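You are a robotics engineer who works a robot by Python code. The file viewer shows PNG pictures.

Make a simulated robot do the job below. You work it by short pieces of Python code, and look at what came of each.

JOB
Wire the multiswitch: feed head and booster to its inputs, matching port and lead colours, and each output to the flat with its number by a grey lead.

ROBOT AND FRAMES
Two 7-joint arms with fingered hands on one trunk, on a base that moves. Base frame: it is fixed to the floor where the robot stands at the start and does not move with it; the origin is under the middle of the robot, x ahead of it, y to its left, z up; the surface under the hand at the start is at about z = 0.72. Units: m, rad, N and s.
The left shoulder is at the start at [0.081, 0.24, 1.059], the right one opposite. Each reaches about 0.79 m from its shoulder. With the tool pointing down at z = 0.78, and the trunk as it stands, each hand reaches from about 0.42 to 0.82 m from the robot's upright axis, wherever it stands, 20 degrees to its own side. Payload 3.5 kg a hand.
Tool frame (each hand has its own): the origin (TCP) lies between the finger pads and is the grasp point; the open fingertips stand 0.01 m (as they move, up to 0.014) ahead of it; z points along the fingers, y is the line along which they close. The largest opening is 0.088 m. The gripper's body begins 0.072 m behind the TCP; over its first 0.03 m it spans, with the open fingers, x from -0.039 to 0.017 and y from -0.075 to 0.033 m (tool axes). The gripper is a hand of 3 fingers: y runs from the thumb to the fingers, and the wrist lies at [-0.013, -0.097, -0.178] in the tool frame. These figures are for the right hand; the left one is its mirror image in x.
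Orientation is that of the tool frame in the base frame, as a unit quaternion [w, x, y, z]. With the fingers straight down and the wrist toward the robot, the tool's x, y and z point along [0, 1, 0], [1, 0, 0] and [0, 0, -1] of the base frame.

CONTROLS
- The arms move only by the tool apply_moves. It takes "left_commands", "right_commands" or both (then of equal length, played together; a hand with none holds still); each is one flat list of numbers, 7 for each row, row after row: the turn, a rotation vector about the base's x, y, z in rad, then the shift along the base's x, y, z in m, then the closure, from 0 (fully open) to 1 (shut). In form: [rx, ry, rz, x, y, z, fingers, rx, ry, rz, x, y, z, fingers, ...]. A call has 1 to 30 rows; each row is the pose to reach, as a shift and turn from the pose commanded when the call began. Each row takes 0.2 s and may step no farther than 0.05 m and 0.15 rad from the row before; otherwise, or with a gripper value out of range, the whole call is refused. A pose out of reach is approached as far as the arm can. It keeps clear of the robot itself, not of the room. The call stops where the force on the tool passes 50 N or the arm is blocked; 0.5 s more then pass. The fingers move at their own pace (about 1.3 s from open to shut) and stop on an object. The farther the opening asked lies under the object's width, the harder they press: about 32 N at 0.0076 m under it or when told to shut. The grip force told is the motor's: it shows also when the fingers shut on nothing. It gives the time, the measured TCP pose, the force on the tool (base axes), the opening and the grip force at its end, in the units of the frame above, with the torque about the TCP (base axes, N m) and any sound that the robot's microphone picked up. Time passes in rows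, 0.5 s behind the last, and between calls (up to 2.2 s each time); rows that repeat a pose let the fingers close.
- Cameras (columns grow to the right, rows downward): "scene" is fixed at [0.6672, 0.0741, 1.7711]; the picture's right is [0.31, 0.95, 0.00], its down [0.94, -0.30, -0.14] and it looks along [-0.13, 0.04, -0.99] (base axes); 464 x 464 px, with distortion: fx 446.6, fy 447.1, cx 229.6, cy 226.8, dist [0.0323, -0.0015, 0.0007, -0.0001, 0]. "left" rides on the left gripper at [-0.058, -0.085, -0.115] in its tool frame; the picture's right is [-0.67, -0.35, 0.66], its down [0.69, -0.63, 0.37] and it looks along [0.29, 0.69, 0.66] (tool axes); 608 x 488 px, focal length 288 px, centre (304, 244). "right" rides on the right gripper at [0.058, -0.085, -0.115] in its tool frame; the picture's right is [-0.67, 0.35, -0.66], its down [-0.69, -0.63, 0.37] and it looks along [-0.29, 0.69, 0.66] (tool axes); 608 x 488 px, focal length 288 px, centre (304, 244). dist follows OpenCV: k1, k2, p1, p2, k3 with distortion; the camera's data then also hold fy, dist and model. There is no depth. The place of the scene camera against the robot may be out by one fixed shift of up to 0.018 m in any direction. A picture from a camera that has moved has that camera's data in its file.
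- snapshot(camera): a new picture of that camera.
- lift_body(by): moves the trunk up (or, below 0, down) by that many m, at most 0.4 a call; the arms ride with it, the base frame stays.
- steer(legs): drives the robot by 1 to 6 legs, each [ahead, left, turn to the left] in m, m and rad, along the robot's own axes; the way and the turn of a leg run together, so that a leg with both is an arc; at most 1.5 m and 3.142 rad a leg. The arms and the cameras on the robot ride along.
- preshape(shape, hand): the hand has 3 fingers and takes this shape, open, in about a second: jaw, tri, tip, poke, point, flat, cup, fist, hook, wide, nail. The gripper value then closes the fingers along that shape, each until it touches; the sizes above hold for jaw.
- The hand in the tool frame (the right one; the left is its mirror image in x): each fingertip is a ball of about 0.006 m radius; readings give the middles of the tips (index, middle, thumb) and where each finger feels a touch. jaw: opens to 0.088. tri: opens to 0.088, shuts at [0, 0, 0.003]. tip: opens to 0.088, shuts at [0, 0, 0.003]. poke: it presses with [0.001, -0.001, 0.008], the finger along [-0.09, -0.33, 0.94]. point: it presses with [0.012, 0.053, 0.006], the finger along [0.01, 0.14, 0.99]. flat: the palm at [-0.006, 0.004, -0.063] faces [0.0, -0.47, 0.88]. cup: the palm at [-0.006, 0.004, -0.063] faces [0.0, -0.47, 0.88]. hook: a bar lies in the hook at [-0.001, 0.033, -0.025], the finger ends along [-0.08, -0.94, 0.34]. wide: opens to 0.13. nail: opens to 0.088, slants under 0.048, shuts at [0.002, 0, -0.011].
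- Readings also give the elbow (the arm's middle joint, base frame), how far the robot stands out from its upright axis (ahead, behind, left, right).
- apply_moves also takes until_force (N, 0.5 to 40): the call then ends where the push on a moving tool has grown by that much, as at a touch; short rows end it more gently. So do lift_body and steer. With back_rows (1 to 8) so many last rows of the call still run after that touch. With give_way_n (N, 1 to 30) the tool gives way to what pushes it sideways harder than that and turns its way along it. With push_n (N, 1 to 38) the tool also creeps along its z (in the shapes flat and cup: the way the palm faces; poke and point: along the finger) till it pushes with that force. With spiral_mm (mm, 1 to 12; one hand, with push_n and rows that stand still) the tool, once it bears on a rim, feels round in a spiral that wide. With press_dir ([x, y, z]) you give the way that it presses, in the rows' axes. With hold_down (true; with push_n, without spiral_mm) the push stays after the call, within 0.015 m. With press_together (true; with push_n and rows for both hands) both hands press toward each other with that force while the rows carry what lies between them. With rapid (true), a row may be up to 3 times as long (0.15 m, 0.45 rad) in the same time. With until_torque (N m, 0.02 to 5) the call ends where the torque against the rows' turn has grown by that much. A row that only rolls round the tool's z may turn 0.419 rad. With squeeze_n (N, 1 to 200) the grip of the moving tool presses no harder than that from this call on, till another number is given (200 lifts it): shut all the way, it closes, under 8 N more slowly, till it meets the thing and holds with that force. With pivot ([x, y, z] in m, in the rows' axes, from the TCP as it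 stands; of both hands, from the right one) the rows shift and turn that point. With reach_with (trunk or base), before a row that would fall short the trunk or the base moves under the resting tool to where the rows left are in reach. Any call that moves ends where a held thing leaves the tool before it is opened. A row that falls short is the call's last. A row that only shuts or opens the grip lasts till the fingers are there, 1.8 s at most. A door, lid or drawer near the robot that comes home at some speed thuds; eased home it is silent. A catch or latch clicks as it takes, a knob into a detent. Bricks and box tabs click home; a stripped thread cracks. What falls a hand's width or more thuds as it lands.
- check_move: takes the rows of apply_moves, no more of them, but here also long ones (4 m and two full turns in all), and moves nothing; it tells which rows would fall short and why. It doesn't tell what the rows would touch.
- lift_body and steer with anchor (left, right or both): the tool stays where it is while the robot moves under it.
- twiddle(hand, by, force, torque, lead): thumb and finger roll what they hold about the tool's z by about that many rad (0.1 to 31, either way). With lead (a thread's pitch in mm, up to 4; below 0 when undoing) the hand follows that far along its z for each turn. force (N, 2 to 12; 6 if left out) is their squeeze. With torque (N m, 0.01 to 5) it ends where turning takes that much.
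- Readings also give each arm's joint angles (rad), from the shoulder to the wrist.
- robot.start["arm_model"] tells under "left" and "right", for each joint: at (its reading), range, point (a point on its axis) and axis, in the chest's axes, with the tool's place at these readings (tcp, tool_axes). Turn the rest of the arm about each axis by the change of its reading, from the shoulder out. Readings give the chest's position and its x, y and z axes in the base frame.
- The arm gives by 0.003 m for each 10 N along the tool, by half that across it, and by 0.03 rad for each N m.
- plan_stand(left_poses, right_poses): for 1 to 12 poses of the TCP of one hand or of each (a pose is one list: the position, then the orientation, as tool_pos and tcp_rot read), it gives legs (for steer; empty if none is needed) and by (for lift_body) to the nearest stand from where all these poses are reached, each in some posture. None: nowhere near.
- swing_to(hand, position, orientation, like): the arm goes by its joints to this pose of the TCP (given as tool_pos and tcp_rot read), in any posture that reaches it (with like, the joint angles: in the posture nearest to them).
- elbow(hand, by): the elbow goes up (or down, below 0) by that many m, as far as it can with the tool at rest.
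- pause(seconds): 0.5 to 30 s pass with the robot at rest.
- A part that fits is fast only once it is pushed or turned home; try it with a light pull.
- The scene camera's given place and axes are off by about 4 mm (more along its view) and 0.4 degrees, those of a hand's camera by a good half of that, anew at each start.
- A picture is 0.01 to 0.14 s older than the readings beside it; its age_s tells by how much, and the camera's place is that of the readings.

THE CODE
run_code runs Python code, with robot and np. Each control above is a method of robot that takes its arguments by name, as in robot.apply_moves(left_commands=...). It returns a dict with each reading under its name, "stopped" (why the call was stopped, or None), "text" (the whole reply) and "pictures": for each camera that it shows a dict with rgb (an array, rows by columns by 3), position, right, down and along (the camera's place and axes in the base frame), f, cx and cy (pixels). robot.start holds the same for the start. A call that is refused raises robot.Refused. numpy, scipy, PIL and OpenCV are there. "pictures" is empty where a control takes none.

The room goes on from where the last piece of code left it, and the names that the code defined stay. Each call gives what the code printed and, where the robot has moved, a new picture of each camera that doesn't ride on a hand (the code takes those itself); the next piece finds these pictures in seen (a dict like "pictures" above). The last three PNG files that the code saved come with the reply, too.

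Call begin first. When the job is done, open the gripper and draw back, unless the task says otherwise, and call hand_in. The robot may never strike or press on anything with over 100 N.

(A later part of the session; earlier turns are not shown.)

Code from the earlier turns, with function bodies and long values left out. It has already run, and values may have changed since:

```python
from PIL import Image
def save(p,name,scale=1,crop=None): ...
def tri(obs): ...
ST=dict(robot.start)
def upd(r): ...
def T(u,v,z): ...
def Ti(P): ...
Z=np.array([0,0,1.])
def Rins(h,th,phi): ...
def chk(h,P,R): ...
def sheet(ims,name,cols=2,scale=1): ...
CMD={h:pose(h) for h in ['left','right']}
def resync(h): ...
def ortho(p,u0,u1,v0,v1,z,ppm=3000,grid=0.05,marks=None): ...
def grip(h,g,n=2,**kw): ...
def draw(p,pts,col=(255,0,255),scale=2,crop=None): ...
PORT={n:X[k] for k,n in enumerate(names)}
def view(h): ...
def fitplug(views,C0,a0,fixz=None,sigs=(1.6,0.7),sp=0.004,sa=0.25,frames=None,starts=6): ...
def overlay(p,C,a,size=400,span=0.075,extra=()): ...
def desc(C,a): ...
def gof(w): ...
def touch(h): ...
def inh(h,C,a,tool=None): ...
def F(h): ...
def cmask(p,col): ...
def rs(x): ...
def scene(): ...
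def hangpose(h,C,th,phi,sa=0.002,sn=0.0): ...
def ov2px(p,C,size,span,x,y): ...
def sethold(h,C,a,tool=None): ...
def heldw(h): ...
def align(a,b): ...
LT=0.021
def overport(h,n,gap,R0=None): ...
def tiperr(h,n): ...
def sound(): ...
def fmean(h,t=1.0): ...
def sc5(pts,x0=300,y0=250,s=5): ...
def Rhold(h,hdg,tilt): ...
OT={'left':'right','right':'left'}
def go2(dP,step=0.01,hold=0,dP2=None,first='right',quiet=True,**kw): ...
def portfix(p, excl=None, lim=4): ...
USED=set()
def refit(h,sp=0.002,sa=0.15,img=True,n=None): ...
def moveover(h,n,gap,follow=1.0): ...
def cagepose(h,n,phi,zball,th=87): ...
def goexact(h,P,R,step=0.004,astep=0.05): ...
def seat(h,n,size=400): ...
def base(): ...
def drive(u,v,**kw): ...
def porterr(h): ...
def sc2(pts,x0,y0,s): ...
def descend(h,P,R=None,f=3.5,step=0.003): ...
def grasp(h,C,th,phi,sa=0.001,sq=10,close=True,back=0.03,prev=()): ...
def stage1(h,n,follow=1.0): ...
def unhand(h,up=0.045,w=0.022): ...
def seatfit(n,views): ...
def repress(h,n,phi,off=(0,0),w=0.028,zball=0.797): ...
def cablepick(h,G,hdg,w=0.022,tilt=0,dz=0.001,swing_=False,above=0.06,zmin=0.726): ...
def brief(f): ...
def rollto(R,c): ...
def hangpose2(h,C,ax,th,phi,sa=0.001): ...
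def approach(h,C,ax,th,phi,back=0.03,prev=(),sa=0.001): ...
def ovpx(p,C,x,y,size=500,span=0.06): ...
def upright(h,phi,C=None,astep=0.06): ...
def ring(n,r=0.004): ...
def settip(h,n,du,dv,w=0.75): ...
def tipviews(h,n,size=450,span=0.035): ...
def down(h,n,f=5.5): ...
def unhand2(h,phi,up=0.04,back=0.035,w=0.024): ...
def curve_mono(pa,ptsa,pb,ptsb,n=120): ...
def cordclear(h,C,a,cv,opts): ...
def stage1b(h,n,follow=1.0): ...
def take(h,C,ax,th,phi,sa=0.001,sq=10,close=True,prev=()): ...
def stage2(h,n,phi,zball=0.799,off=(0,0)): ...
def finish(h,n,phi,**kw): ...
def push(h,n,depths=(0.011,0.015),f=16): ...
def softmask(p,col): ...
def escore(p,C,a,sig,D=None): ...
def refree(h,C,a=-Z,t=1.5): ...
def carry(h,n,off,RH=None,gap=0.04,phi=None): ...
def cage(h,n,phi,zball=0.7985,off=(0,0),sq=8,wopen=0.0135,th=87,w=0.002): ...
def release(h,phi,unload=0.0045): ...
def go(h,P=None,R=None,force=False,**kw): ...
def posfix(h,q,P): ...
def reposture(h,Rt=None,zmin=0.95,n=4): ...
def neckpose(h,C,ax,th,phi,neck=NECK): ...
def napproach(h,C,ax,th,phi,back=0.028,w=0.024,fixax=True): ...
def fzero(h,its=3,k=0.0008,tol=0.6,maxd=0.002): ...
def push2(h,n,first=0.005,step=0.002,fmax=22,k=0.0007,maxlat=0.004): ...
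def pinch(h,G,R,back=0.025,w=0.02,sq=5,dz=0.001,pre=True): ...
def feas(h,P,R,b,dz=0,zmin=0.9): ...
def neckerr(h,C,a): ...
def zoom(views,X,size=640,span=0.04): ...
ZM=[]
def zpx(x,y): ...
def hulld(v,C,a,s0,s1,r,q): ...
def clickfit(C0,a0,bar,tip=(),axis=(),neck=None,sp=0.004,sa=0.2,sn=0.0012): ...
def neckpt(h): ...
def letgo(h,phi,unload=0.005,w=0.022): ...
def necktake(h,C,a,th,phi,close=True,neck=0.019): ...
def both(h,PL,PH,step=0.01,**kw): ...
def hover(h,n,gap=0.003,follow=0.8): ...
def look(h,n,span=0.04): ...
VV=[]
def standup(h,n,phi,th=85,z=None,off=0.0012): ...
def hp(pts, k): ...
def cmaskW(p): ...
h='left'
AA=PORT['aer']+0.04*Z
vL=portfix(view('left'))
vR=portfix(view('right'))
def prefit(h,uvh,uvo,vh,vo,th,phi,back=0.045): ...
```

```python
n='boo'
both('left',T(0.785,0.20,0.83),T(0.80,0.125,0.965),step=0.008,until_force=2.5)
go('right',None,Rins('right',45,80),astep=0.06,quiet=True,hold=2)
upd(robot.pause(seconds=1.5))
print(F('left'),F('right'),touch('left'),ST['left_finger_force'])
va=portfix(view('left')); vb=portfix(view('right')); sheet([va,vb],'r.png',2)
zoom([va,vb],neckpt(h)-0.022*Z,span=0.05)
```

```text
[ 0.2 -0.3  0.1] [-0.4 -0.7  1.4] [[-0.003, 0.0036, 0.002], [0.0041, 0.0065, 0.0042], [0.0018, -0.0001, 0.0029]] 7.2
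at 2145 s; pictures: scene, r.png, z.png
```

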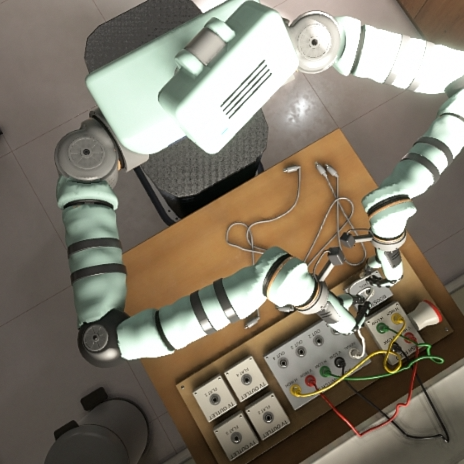

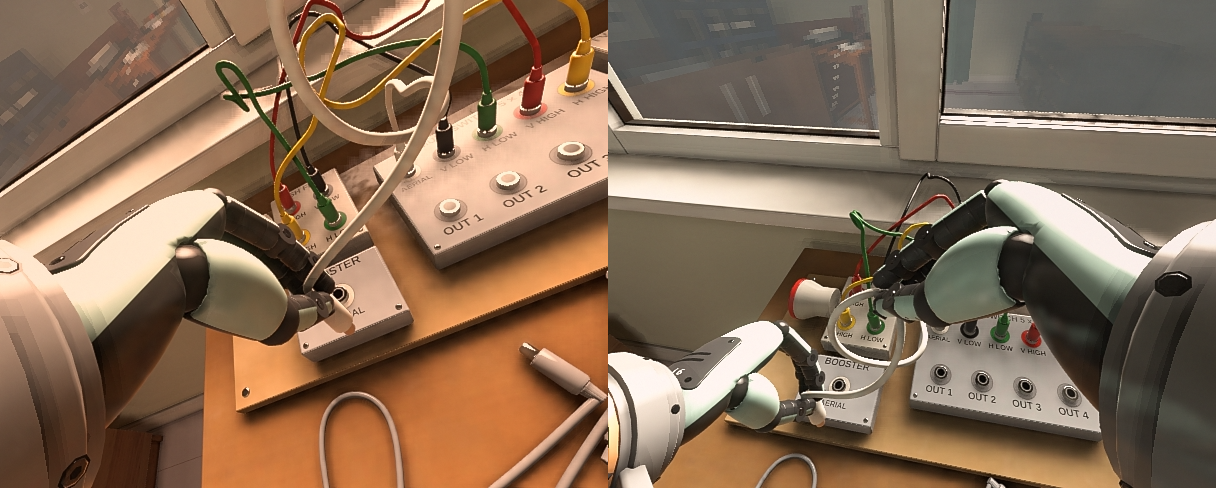

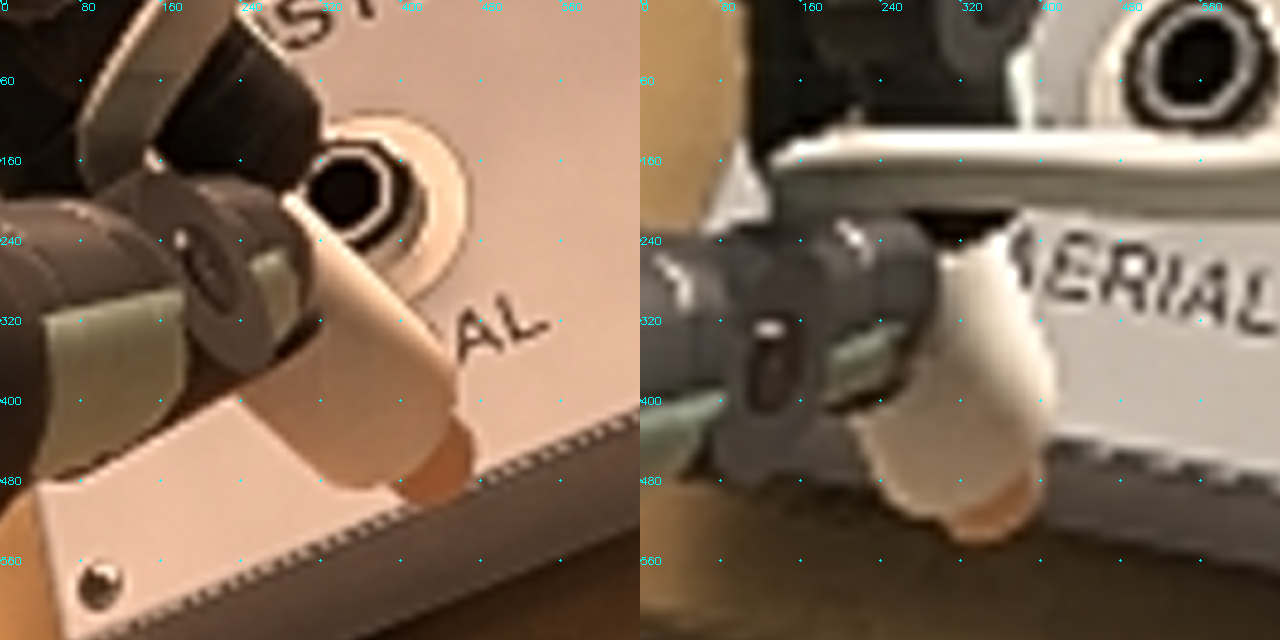

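```python
C3,a3=clickfit(neckpt(h)-0.02*Z,T(-0.1,-0.1,-1)/1.01,[(292,195),(350,255),(410,315),(452,365),(457,400),(390,487),(350,487),(315,465),(275,435),(242,400),(1002,240),(1025,295),(1048,355),(1055,400),(1045,445),(940,515),(905,505),(878,470),(858,420)],tip=[(473,450),(468,485),(440,503),(410,500),(1042,480),(1025,525),(985,543),(950,530)],sa=0.3)
print(inh('left',C3,a3),np.round(Ti(C3-0.018*a3-neckpt('left'))*1000,1))
sethold(h,C3,a3)
N=neckpt(h); c=CMD[h][1].T@(N-CMD[h][0]); R=align(a3,-Z)@CMD[h][1]; print(Ti(R[:,2]),chk(h,N-R@c,R))
go(h,N-R@c,R,astep=0.05,quiet=True,hold=2)
hover(h,n,0.004,follow=0.8)
C,a=heldw(h); sheet([overlay(v,C,a,500,0.05) for v in VV],'r.png',2)
```

```text
C [0.7827 0.2022 0.8097] head -147.9 pitch -75.1 rms 0.72 tip sd [0.3 0.4 0.7]
inhand c [ 6.5  0.2 19.2] th 78.5 yaw -14.0 [ 2.1  3.6 -1.6]
[ 0.2641 -0.1567 -0.9517] every row is in reach
(array([-0.1,  0.5,  5.8]), 0.2) [ 0.2 -0.6  0. ] [-0.2 -0.5  0.1] [[-0.0015, 0.0047, 0.0033], [0.0037, 0.006, 0.0047], [0.0011, -0.0002, 0.0042]]
at 2151 s; pictures: scene, z.png, r.png
```

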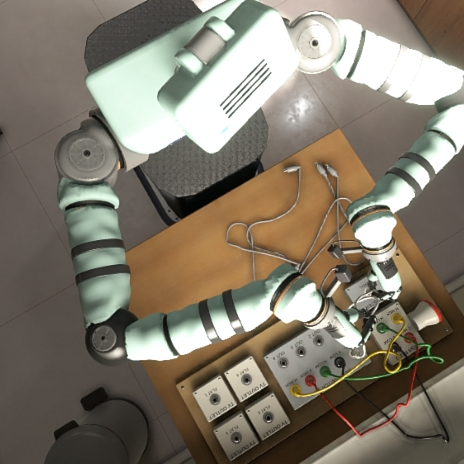

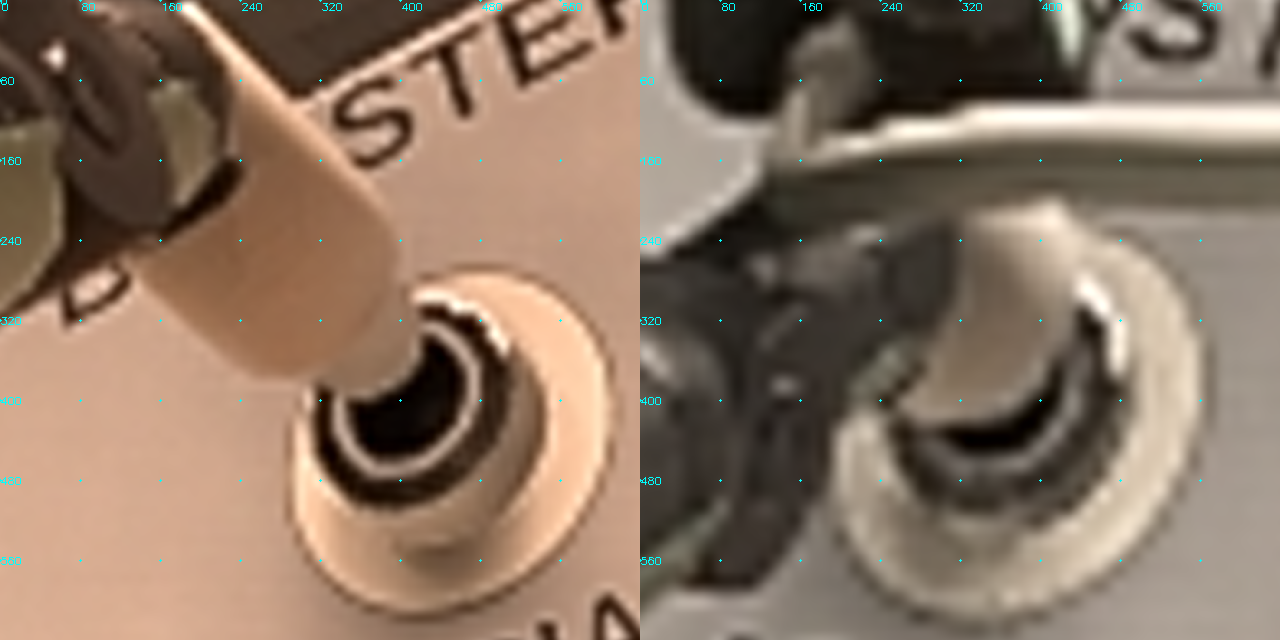

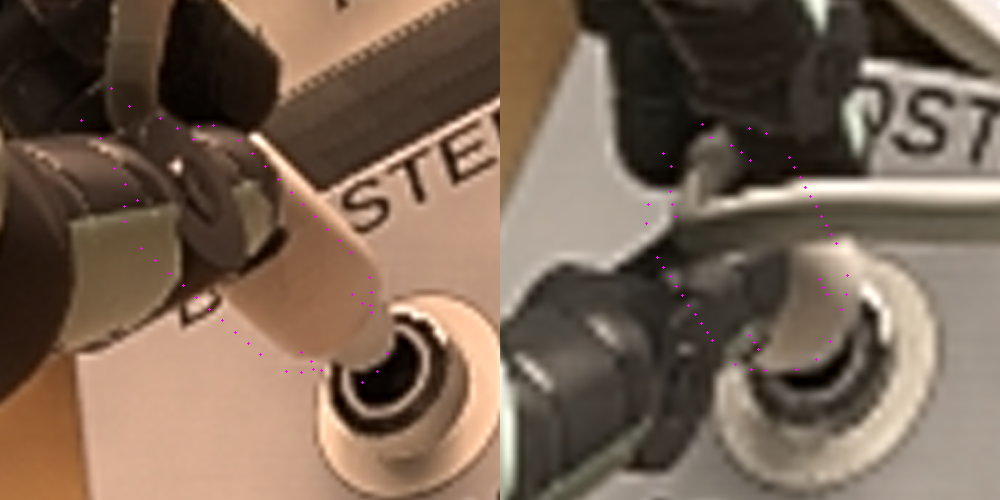

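```python
C3,a3=clickfit(C,a,[(235,50),(300,115),(360,185),(395,240),(392,290),(300,380),(255,378),(210,345),(165,305),(130,270),(1072,235),(1078,300),(1060,355),(1030,400),(985,420),(935,422),(900,410)],tip=[(420,335),(412,370),(385,393),(350,400),(325,385)],sa=0.1,sp=0.002)
print(np.round(Ti(C3+LT*a3-PORT[n])*1000,1)); sethold(h,C3,a3)
hover(h,n,0.0025,follow=1.0)
```

```text
C [0.8218 0.2033 0.7893] head 18.6 pitch -87.6 rms 0.98 tip sd [0.4 0.4 0.6]
[ 0.3 -1.2  6.8]
(array([-0.8, -0.2,  2.2]), 2.4) [-0.9  0.7 -0.4] [ 0.5 -0.3  0.7] [[-0.0016, 0.0051, 0.0038], [0.004, 0.0062, 0.0041], [0.0006, -0.0004, 0.004]]
at 2153 s; pictures: scene, z.png
```

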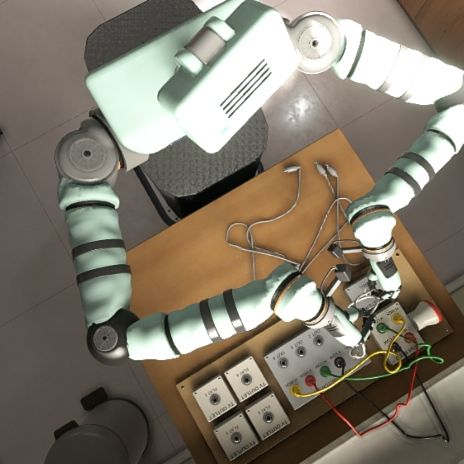

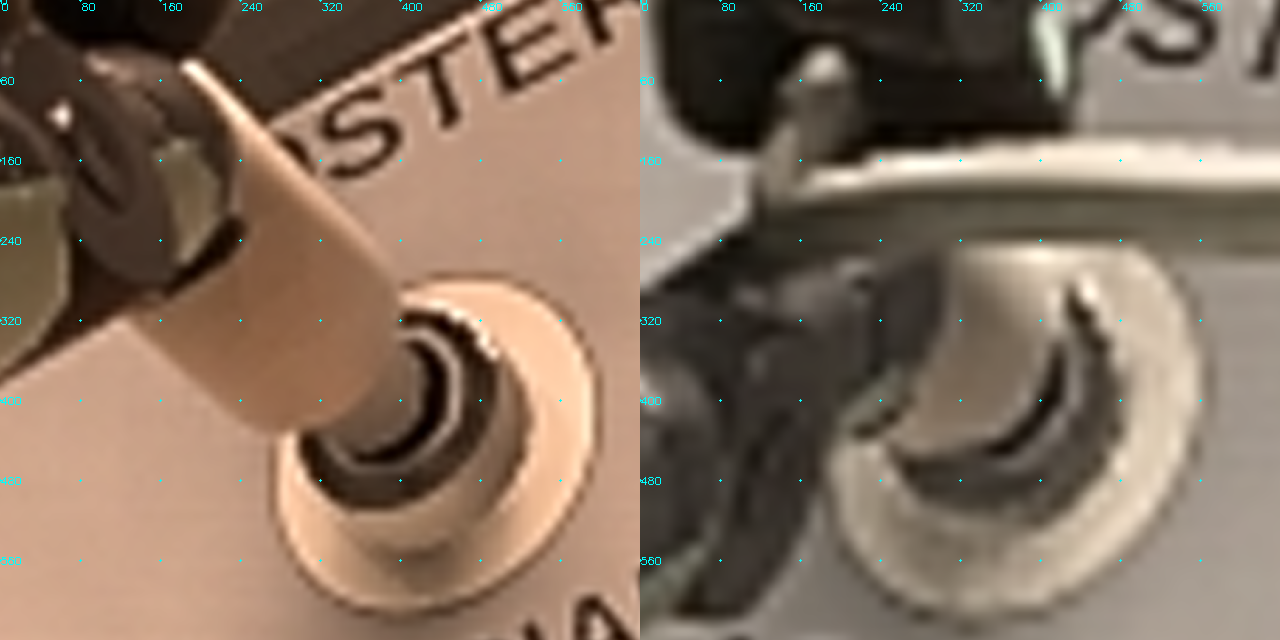

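```python
go2(T(0.0003,-0.0008,0),first=h,hold=1)
r=go2(-0.005*Z,step=0.001,until_force=3,first=h,dP2=-0.005*Z); print(tiperr(h,n),sound(),np.round(Ti(neckpt(h)-PORT[n])*1000,1),np.round(Ti(fmean(h,0.6)),1),touch(h))
look(h,n)
```

```text
left T [0.8176 0.2019 0.7998] F [-0.2 -0.2  0.1] w 0.0023 gf 4.4 q [ 1.46  1.13 -1.14  2.1   1.   -1.53  2.1 ] el [0.56 0.49 0.96] stop stopped in row 5 (left hand): the force on the tool changed by as much as was asked; the commanded pose now lies on the row's line, as far along as the tool got
(array([ 0.2, -1.4, -1.2]), 2.4) [] [-2.9 -3.5 36.1] [ 1.1 -0.2  0.3] [[-0.0014, 0.0043, 0.0025], [0.0042, 0.0061, 0.0058], [0.0004, -0.0003, 0.0042]]
at 2156 s; pictures: scene, z.png
```

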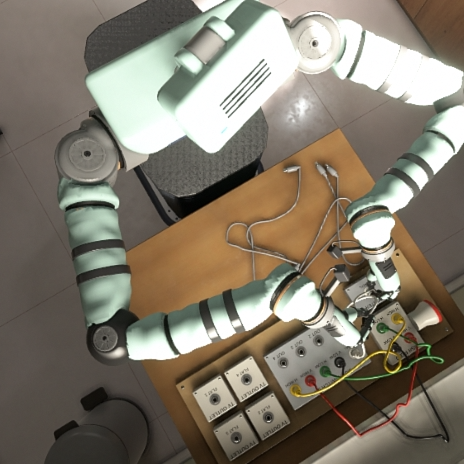

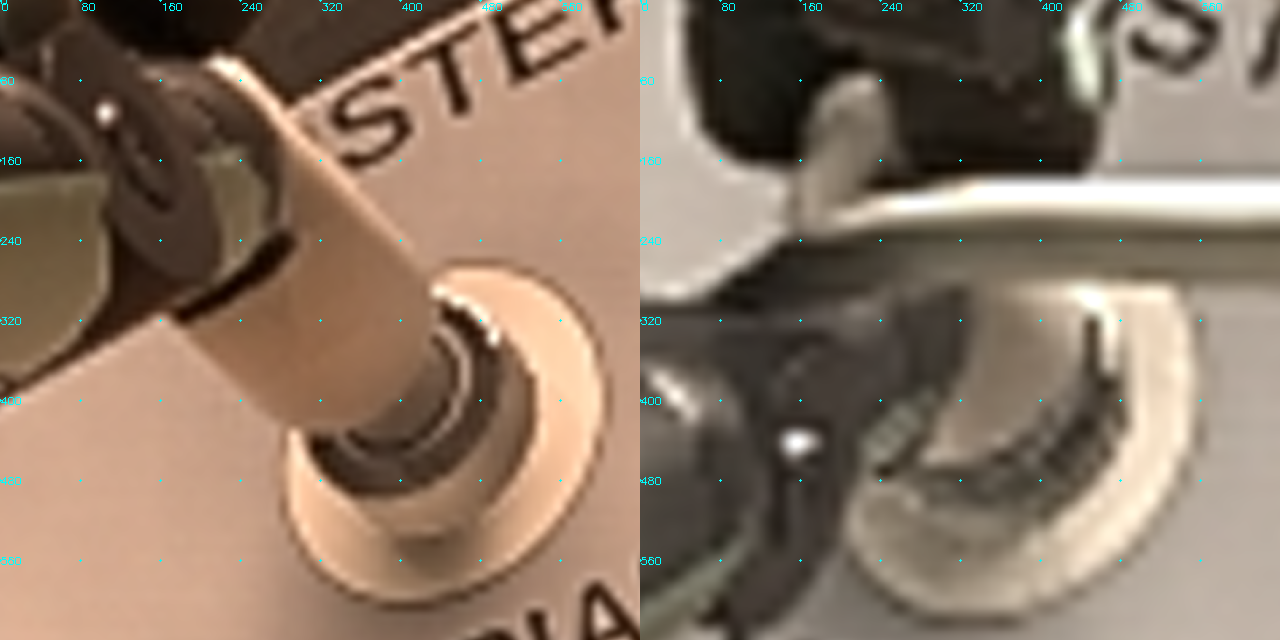

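```python
grip(h,gof(0.006),n=3)
standup(h,n,-80,z=0.0385)
grip(h,gof(0.002),n=3); print(touch(h),ST[h+'_finger_force'],ST[h+'_fingertips'],np.round(Ti(neckpt(h)-PORT[n])*1000,1))
look(h,n)
```

```text
neck [-3.8 -3.3 36.1]
neck [ 0.6 -0.9 39. ] [-0.1  0.  -0.6] None 0.0
[[-0.004, 0.0049, 0.0023], [0.0034, 0.0046, 0.0067], [-0.0012, 0.0, 0.0029]] 6.5 [[-0.0071, 0.0075, 0.0031], [0.008, 0.0063, 0.0019], [-0.0001, -0.0046, 0.0015]] [ 1.9  0.1 39.3]
at 2161 s; pictures: scene, z.png
```

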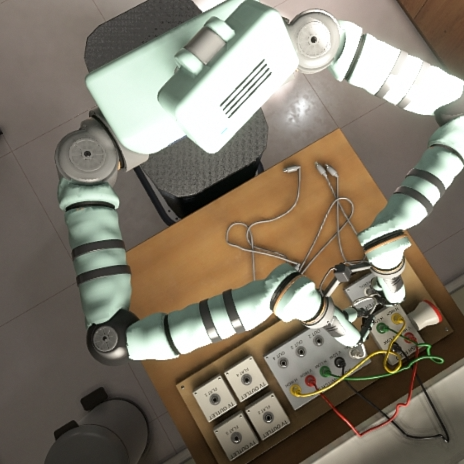

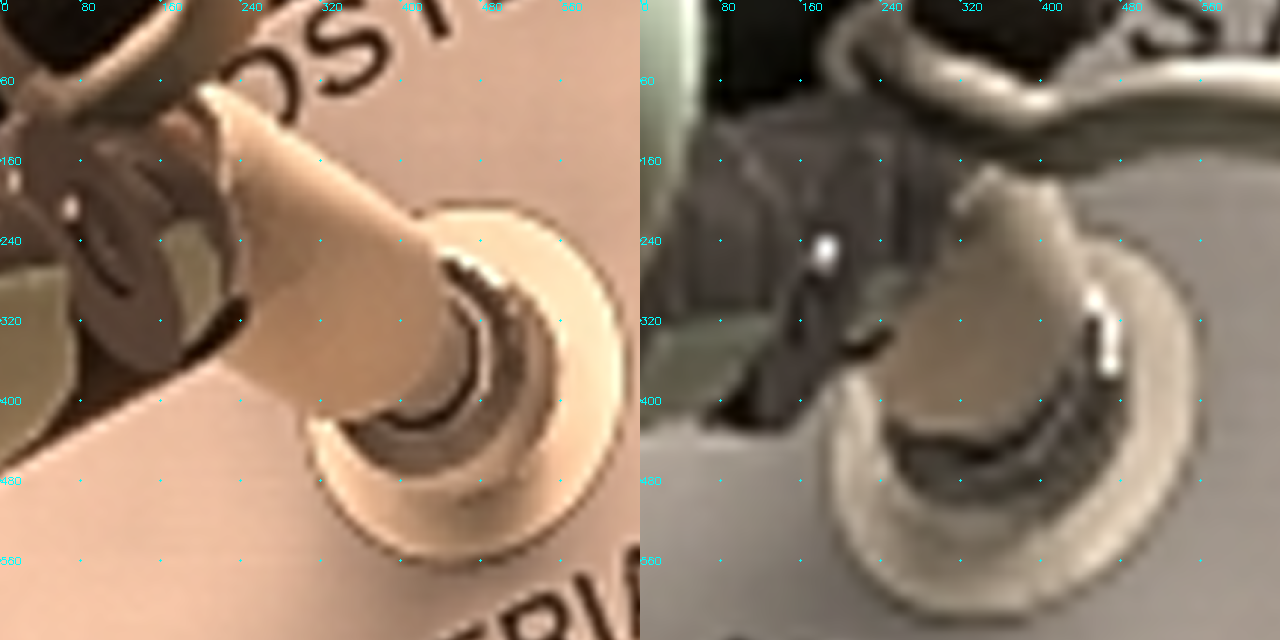

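```python
go2(T(-0.0013,-0.001,0),first=h,dP2=-0.006*Z,hold=1)
ok=push2(h,n,first=0.006,fmax=14,k=0); print(ok,np.round(Ti(neckpt(h)-PORT[n])*1000,1))
look(h,n)
```

```text
z 0.7976 [0.2 0.7 5.6] [] None [[-0.0041, 0.0061, 0.0019], [0.0043, 0.0014, 0.006], [-0.0009, 0.0003, 0.0019]]
z 0.7976 [0.1 0.8 6.4] [] None [[-0.0033, 0.0057, 0.0034], [0.0042, 0.0019, 0.0051], [-0.0001, 0.0001, 0.002]]
z 0.7966 [-0.2 -0.2  8.5] [] None [[-0.0041, 0.0051, 0.0029], [0.0039, 0.0008, 0.0037], [0.0007, -0.0002, 0.0023]]
z 0.7962 [-0.5  0.2  9.6] [] None [[-0.0041, 0.0061, 0.0027], [0.0041, 0.0015, 0.0037], [0.0006, 0.0, 0.003]]
z 0.7936 [-0.8  0.  12.7] [] None [[-0.004, 0.006, 0.0026], [0.0032, 0.0006, 0.0039], [0.0002, -0.0013, 0.0043]]
z 0.7929 [-1.5 -0.1 12.8] [] None [[-0.0039, 0.006, 0.0032], [0.0033, 0.0012, 0.0042], [-0.0001, -0.0014, 0.003]]
z 0.7910 [-1.3  0.2 12.6] ['heard: snap'] None [[-0.0044, 0.0053, 0.0044], [0.0045, 0.0015, 0.0033], [-0.0002, -0.001, 0.0028]]
True [-2.  -1.9 28.7]
at 2171 s; pictures: scene, z.png
```

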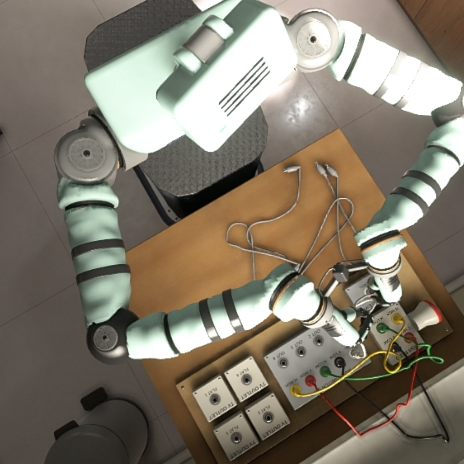

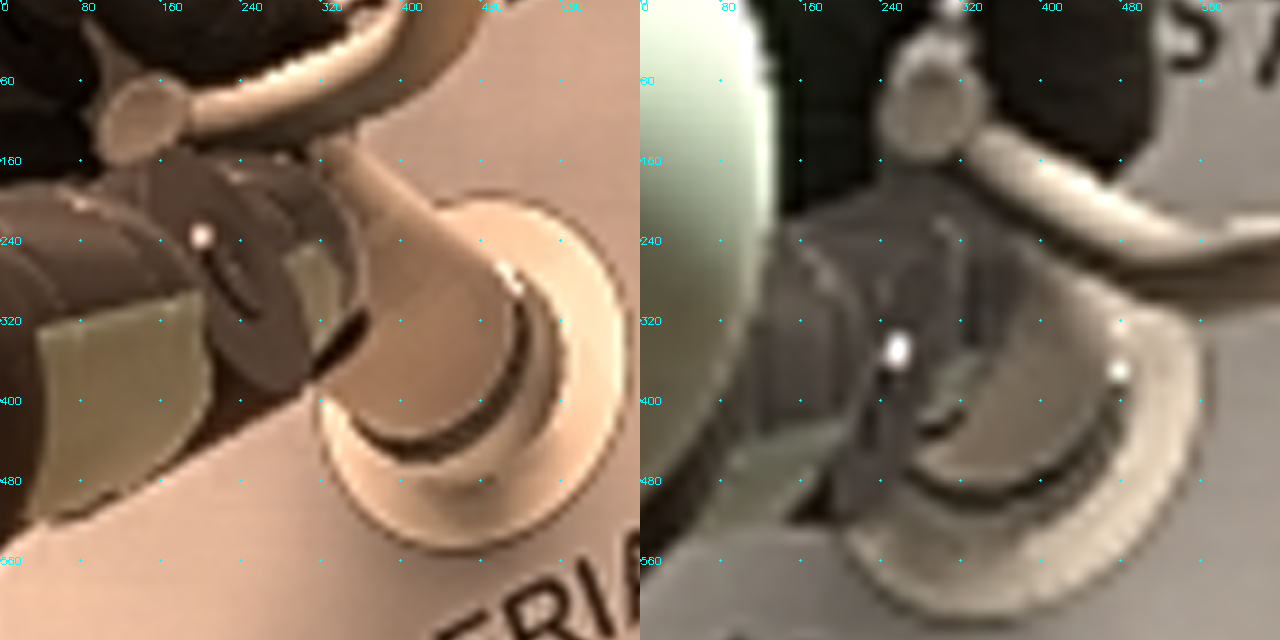

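```python
USED.add('boo')
letgo('left',-80)
go('left',CMD['left'][0]+T(-0.02,0.04,0.02),step=0.01,quiet=True,until_force=3)
go('left',T(0.70,0.36,0.92),Rins('left',55,-65),step=0.025,quiet=True)
BB=PORT['boo']+0.04*Z
for P,R in [(T(0.85,0.19,0.94),Rins('right',50,75)),(T(0.89,0.265,0.90),Rins('right',50,75))]:
    print(np.linalg.norm(P-AA),np.linalg.norm(P-BB),chk('right',P,R)[:100])
    r=go('right',P,R,step=0.008,astep=0.05,until_force=2.5)
    if r['stopped']: break
vL=view('left'); vR=view('right'); sheet([vL,vR],'r.png',2)
```

```text
letgo None [-0.4  0.8  0.5] [-0.5 -0.3  0.1] None []
0.17669088110387152 0.14200672518695567 every row is in reach
right T [0.8511 0.1912 0.9401] F [-0.5  0.3 -0.1] w 0.0 gf 4.7 q [ 1.97  0.54 -1.2   1.49  1.28 -1.38  2.4 ] el [ 0.64 -0.18  1.04] stop None
0.19099481081727468 0.1338445803608422 every row is in reach
right T [0.8905 0.2645 0.9001] F [0.1 0.3 0.6] w 0.0 gf 5.3 q [ 1.98  0.22 -1.21  1.    1.18 -1.18  2.2 ] el [ 0.63 -0.09  1.01] stop None
at 2191 s; pictures: scene, r.png
```

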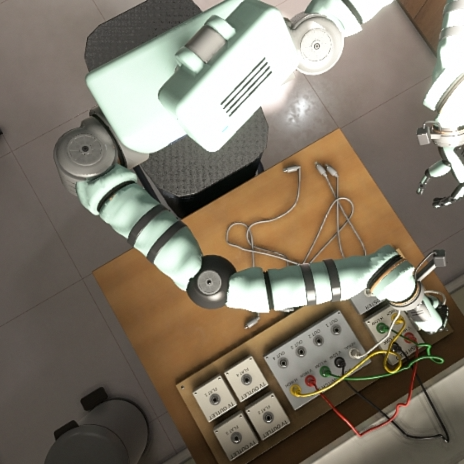

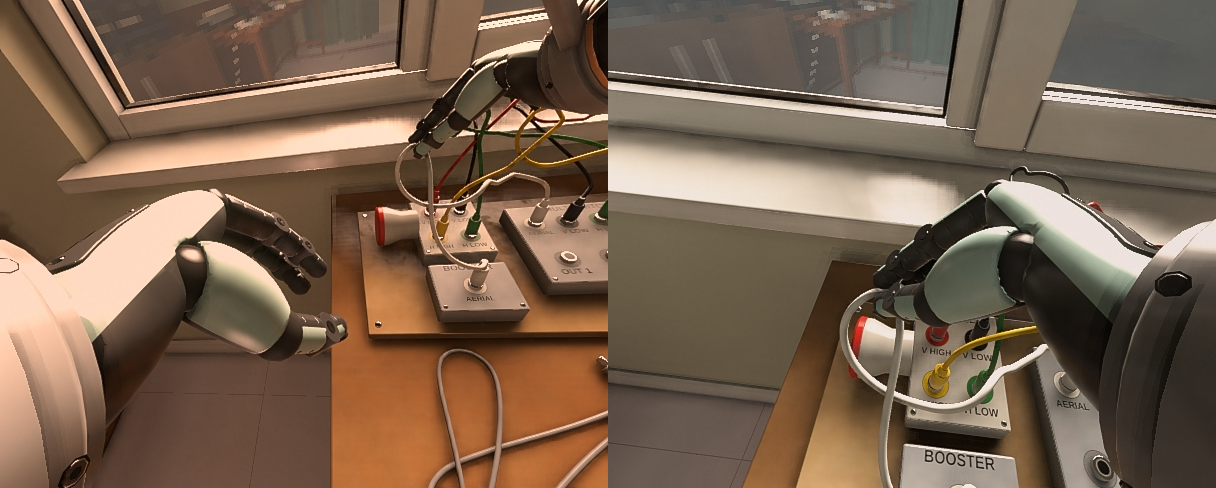

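```python
r=go('right',T(0.885,0.29,0.865),step=0.006,until_force=2.5,quiet=True)
def unhold(h,w=0.04):
    grip(h,gof(w),n=4); v1=view(h); R=CMD[h][1]
    r=go(h,CMD[h][0]-0.03*R[:,2]-0.008*R[:,1],step=0.003,until_force=2.0,quiet=True); print(F(h),r['stopped'])
    if not r['stopped']:
        r=go(h,CMD[h][0]-0.03*R[:,2],step=0.004,until_force=2.0,quiet=True); print(F(h),r['stopped'])
    sheet([v1,view(h),view(OT[h])],'r.png',3,0.85)
unhold('right')
```

```text
[-0.1  0.4 -0.8] None
[-0.  -0.2  0.5] None
at 2200 s; pictures: scene, r.png
```

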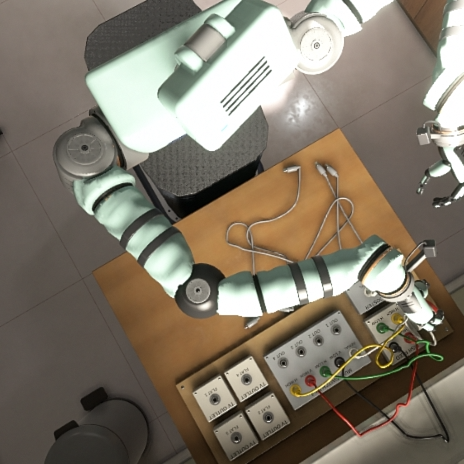

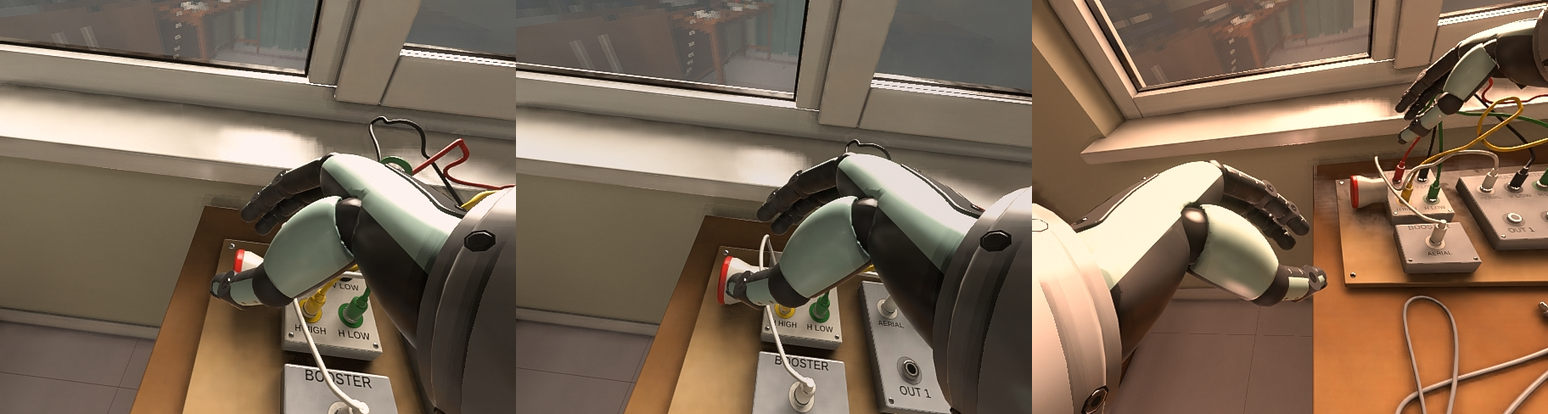

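```python
go('right',T(0.86,0.20,0.98),step=0.02,quiet=True)
go('right',T(0.78,-0.03,0.93),Rins('right',80,85),step=0.025,quiet=True)
go('left',T(0.76,0.28,0.93),Rins('left',80,-85),step=0.025,quiet=True)
upd(robot.lift_body(by=0.06)); resync('left'); resync('right')
drive(0.12,0.08)
go('right',T(0.63,-0.08,0.85),Rins('right',95,100),step=0.025,quiet=True)
go('left',T(0.63,0.22,0.85),Rins('left',95,-100),step=0.025,quiet=True)
vL=portfix(view('left')); vR=portfix(view('right')); vS=scene()
sheet([Image.fromarray(vL['rgb']).crop((290,60,608,488)).resize((763,1027),Image.LANCZOS),Image.fromarray(vR['rgb']).crop((0,60,318,488)).resize((763,1027),Image.LANCZOS)],'h.png',2)
save(ortho(vS,0.45,0.80,-0.15,0.37,0.724,ppm=2200),'o.png')
```

```text
base [0.1183 0.0832 0.223 ] None
at 2218 s; pictures: scene, h.png, o.png
```

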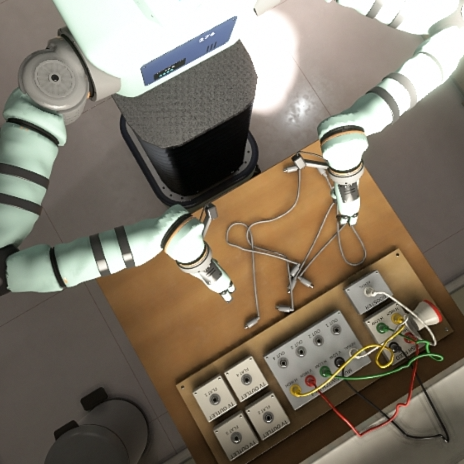

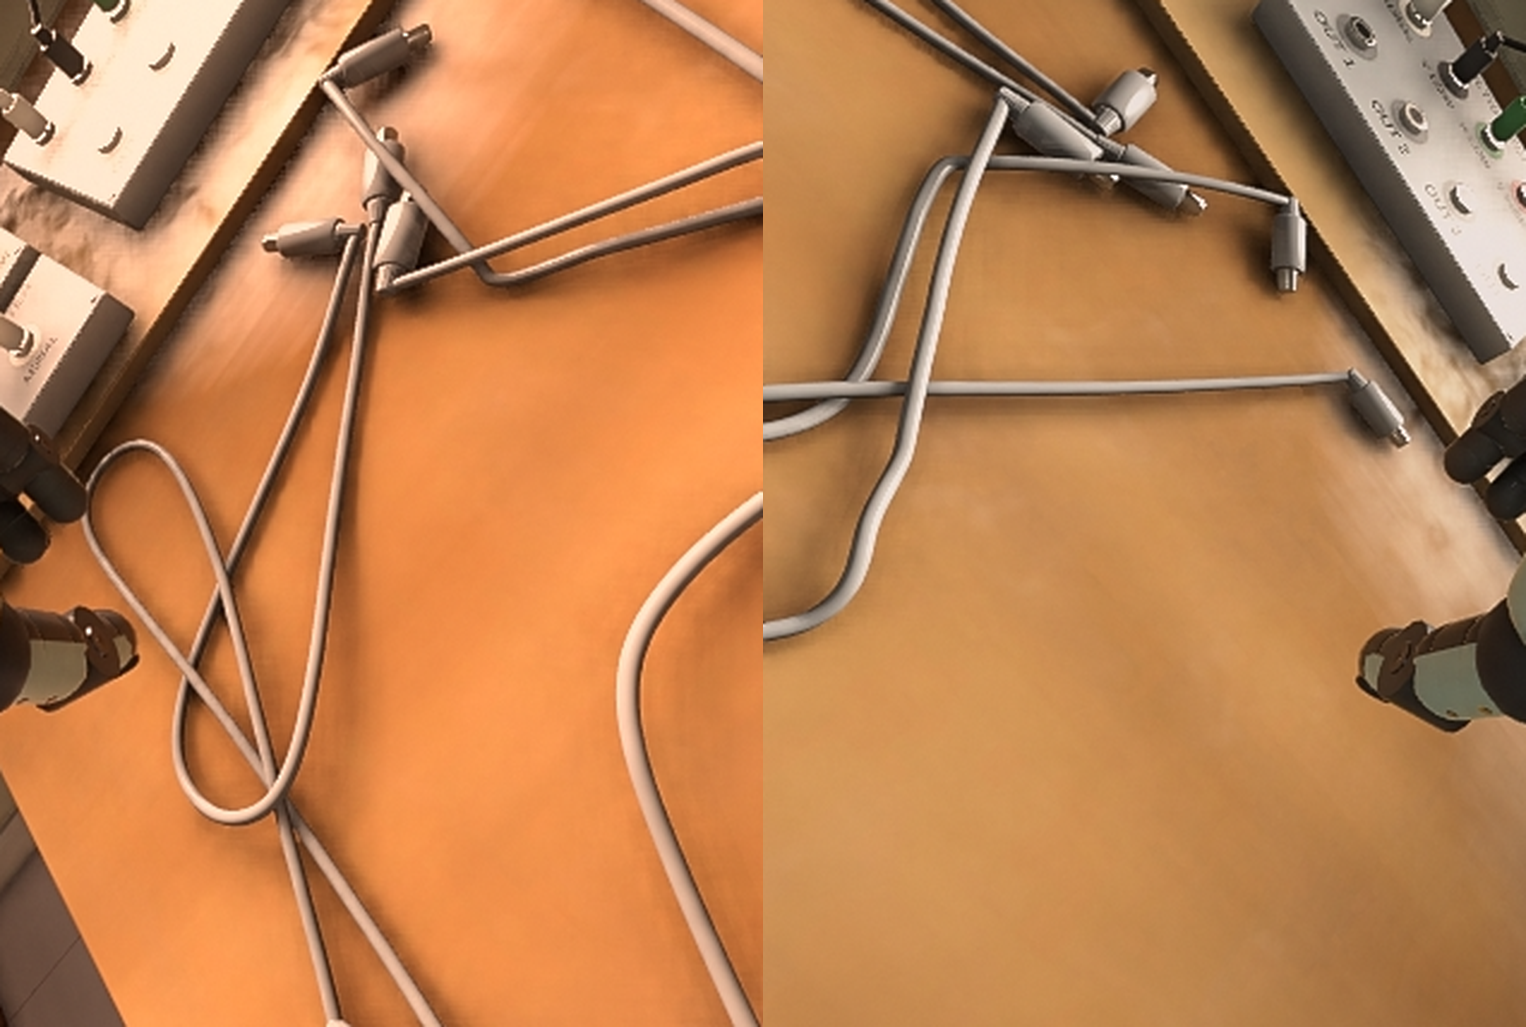

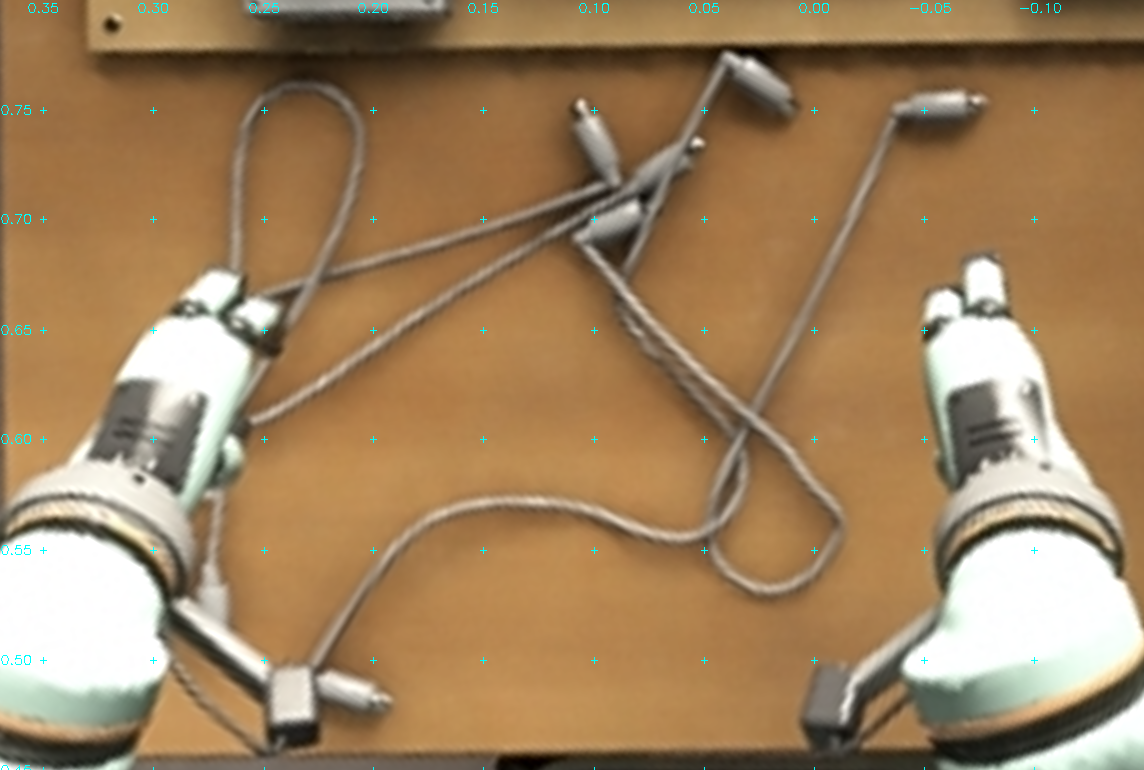

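```python
go('right',T(0.60,-0.16,0.86),Rins('right',85,105),step=0.025,quiet=True)
go('left',T(0.60,0.04,0.84),Rins('left',90,-125),step=0.025,quiet=True)
vL1=portfix(view('left')); vR1=portfix(view('right'))
sheet([vL1,vR1],'r.png',2,1.25)
```

```text
at 2224 s; pictures: scene, r.png
```

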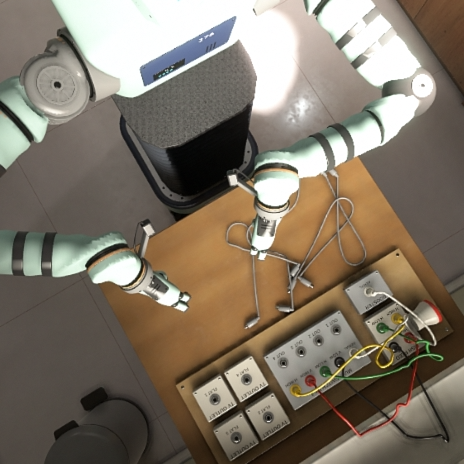

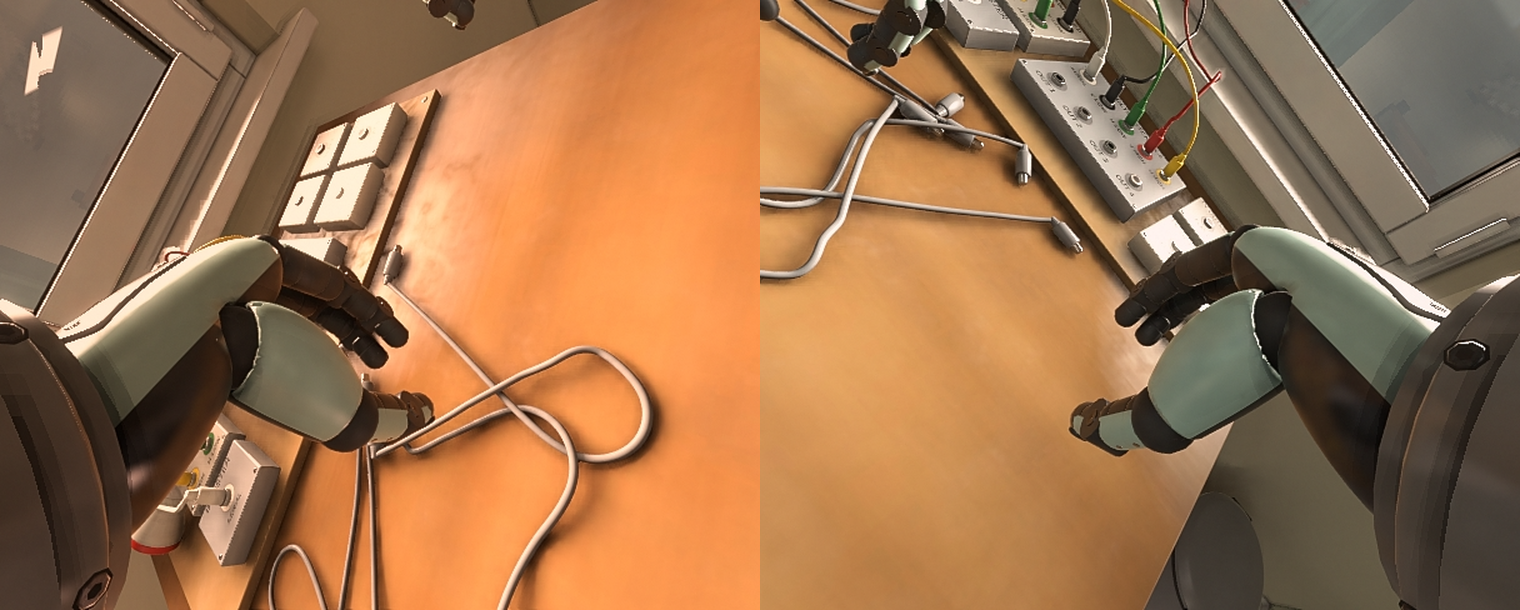

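```python
pa=sc2([(376,455),(420,434),(460,411),(496,389),(525,374),(548,364),(565,354),(582,349),(603,353),(625,372),(642,397)],0,0,1.25)
pb=sc2([(x-760,y) for x,y in [(897,100),(880,122),(865,150),(852,185),(843,215),(833,230),(822,243),(815,260),(802,272),(780,275),(760,272)]],0,0,1.25)
cvA=curve_mono(vL1,pa,vR1,pb)
sheet([draw(vS,cvA,scale=5,crop=(210,190,330,310)),draw(vR,cvA,scale=2,crop=(0,60,304,360))],'r.png',2)
```

```text
0 [0.6894 0.104  0.7283] s 0.000 e 0.0
1 [0.6544 0.074  0.7323] s 0.046 e 1.3
2 [0.6289 0.0484 0.7325] s 0.082 e 0.0
3 [0.6095 0.0269 0.7321] s 0.111 e 0.9
4 [0.5955 0.0121 0.7284] s 0.132 e 0.3
5 [0.5834 0.0027 0.7295] s 0.147 e 0.2
6 [ 0.575  -0.0051  0.7318] s 0.159 e 0.5
7 [ 0.5677 -0.0107  0.7291] s 0.169 e 0.4
8 [ 0.5577 -0.0114  0.7261] s 0.179 e 0.8
9 [ 0.5467 -0.0039  0.7234] s 0.193 e 4.2
10 [0.5446 0.0046 0.7067] s 0.212 e 75.9
at 2224 s; pictures: r.png
```

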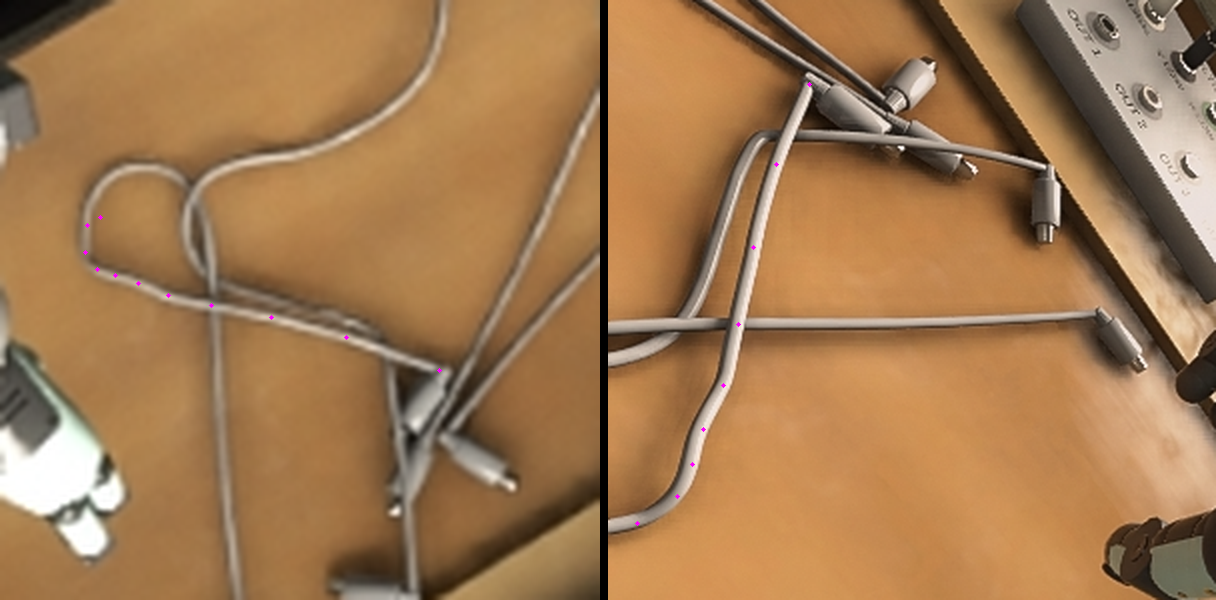

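```python
G=T(0.575,-0.005,0.7312); R=Rins('left',90,-139)
go('left',G+0.05*Z,R,g=gof(0.02),step=0.02,quiet=True)
v0=pinch('left',G,R,back=0.015,dz=0.001); v1=view('left')
r=go('left',CMD['left'][0]+0.05*Z,step=0.006,until_force=3)
v2=view('left'); v3=view('right')
sheet([overlay(v0,G,None,488,0.09,[G]),overlay(v1,G,None,488,0.09,[G]),v2,v3],'r.png',2)
```

```text
left T [ 0.5757 -0.0055  0.7329] F [0.2 0.6 1.5] w 0.0 gf 5.4 q [ 1.29  0.47 -1.29  1.81  0.99 -1.27  1.2 ] el [0.49 0.37 0.93] stop None
[-, [0.0089, 0.003, 0.0126], -] [[-0.0095, 0.004, 0.0045], [0.0052, 0.003, 0.0059], [0.0001, -0.0081, 0.0033]]
left T [ 0.5768 -0.005   0.782 ] F [ 0.3 -0.6  0.1] w 0.0 gf 4.9 q [ 1.38  0.5  -1.24  1.89  1.12 -1.37  1.25] el [0.5  0.37 0.96] stop None
at 2233 s; pictures: scene, r.png
```

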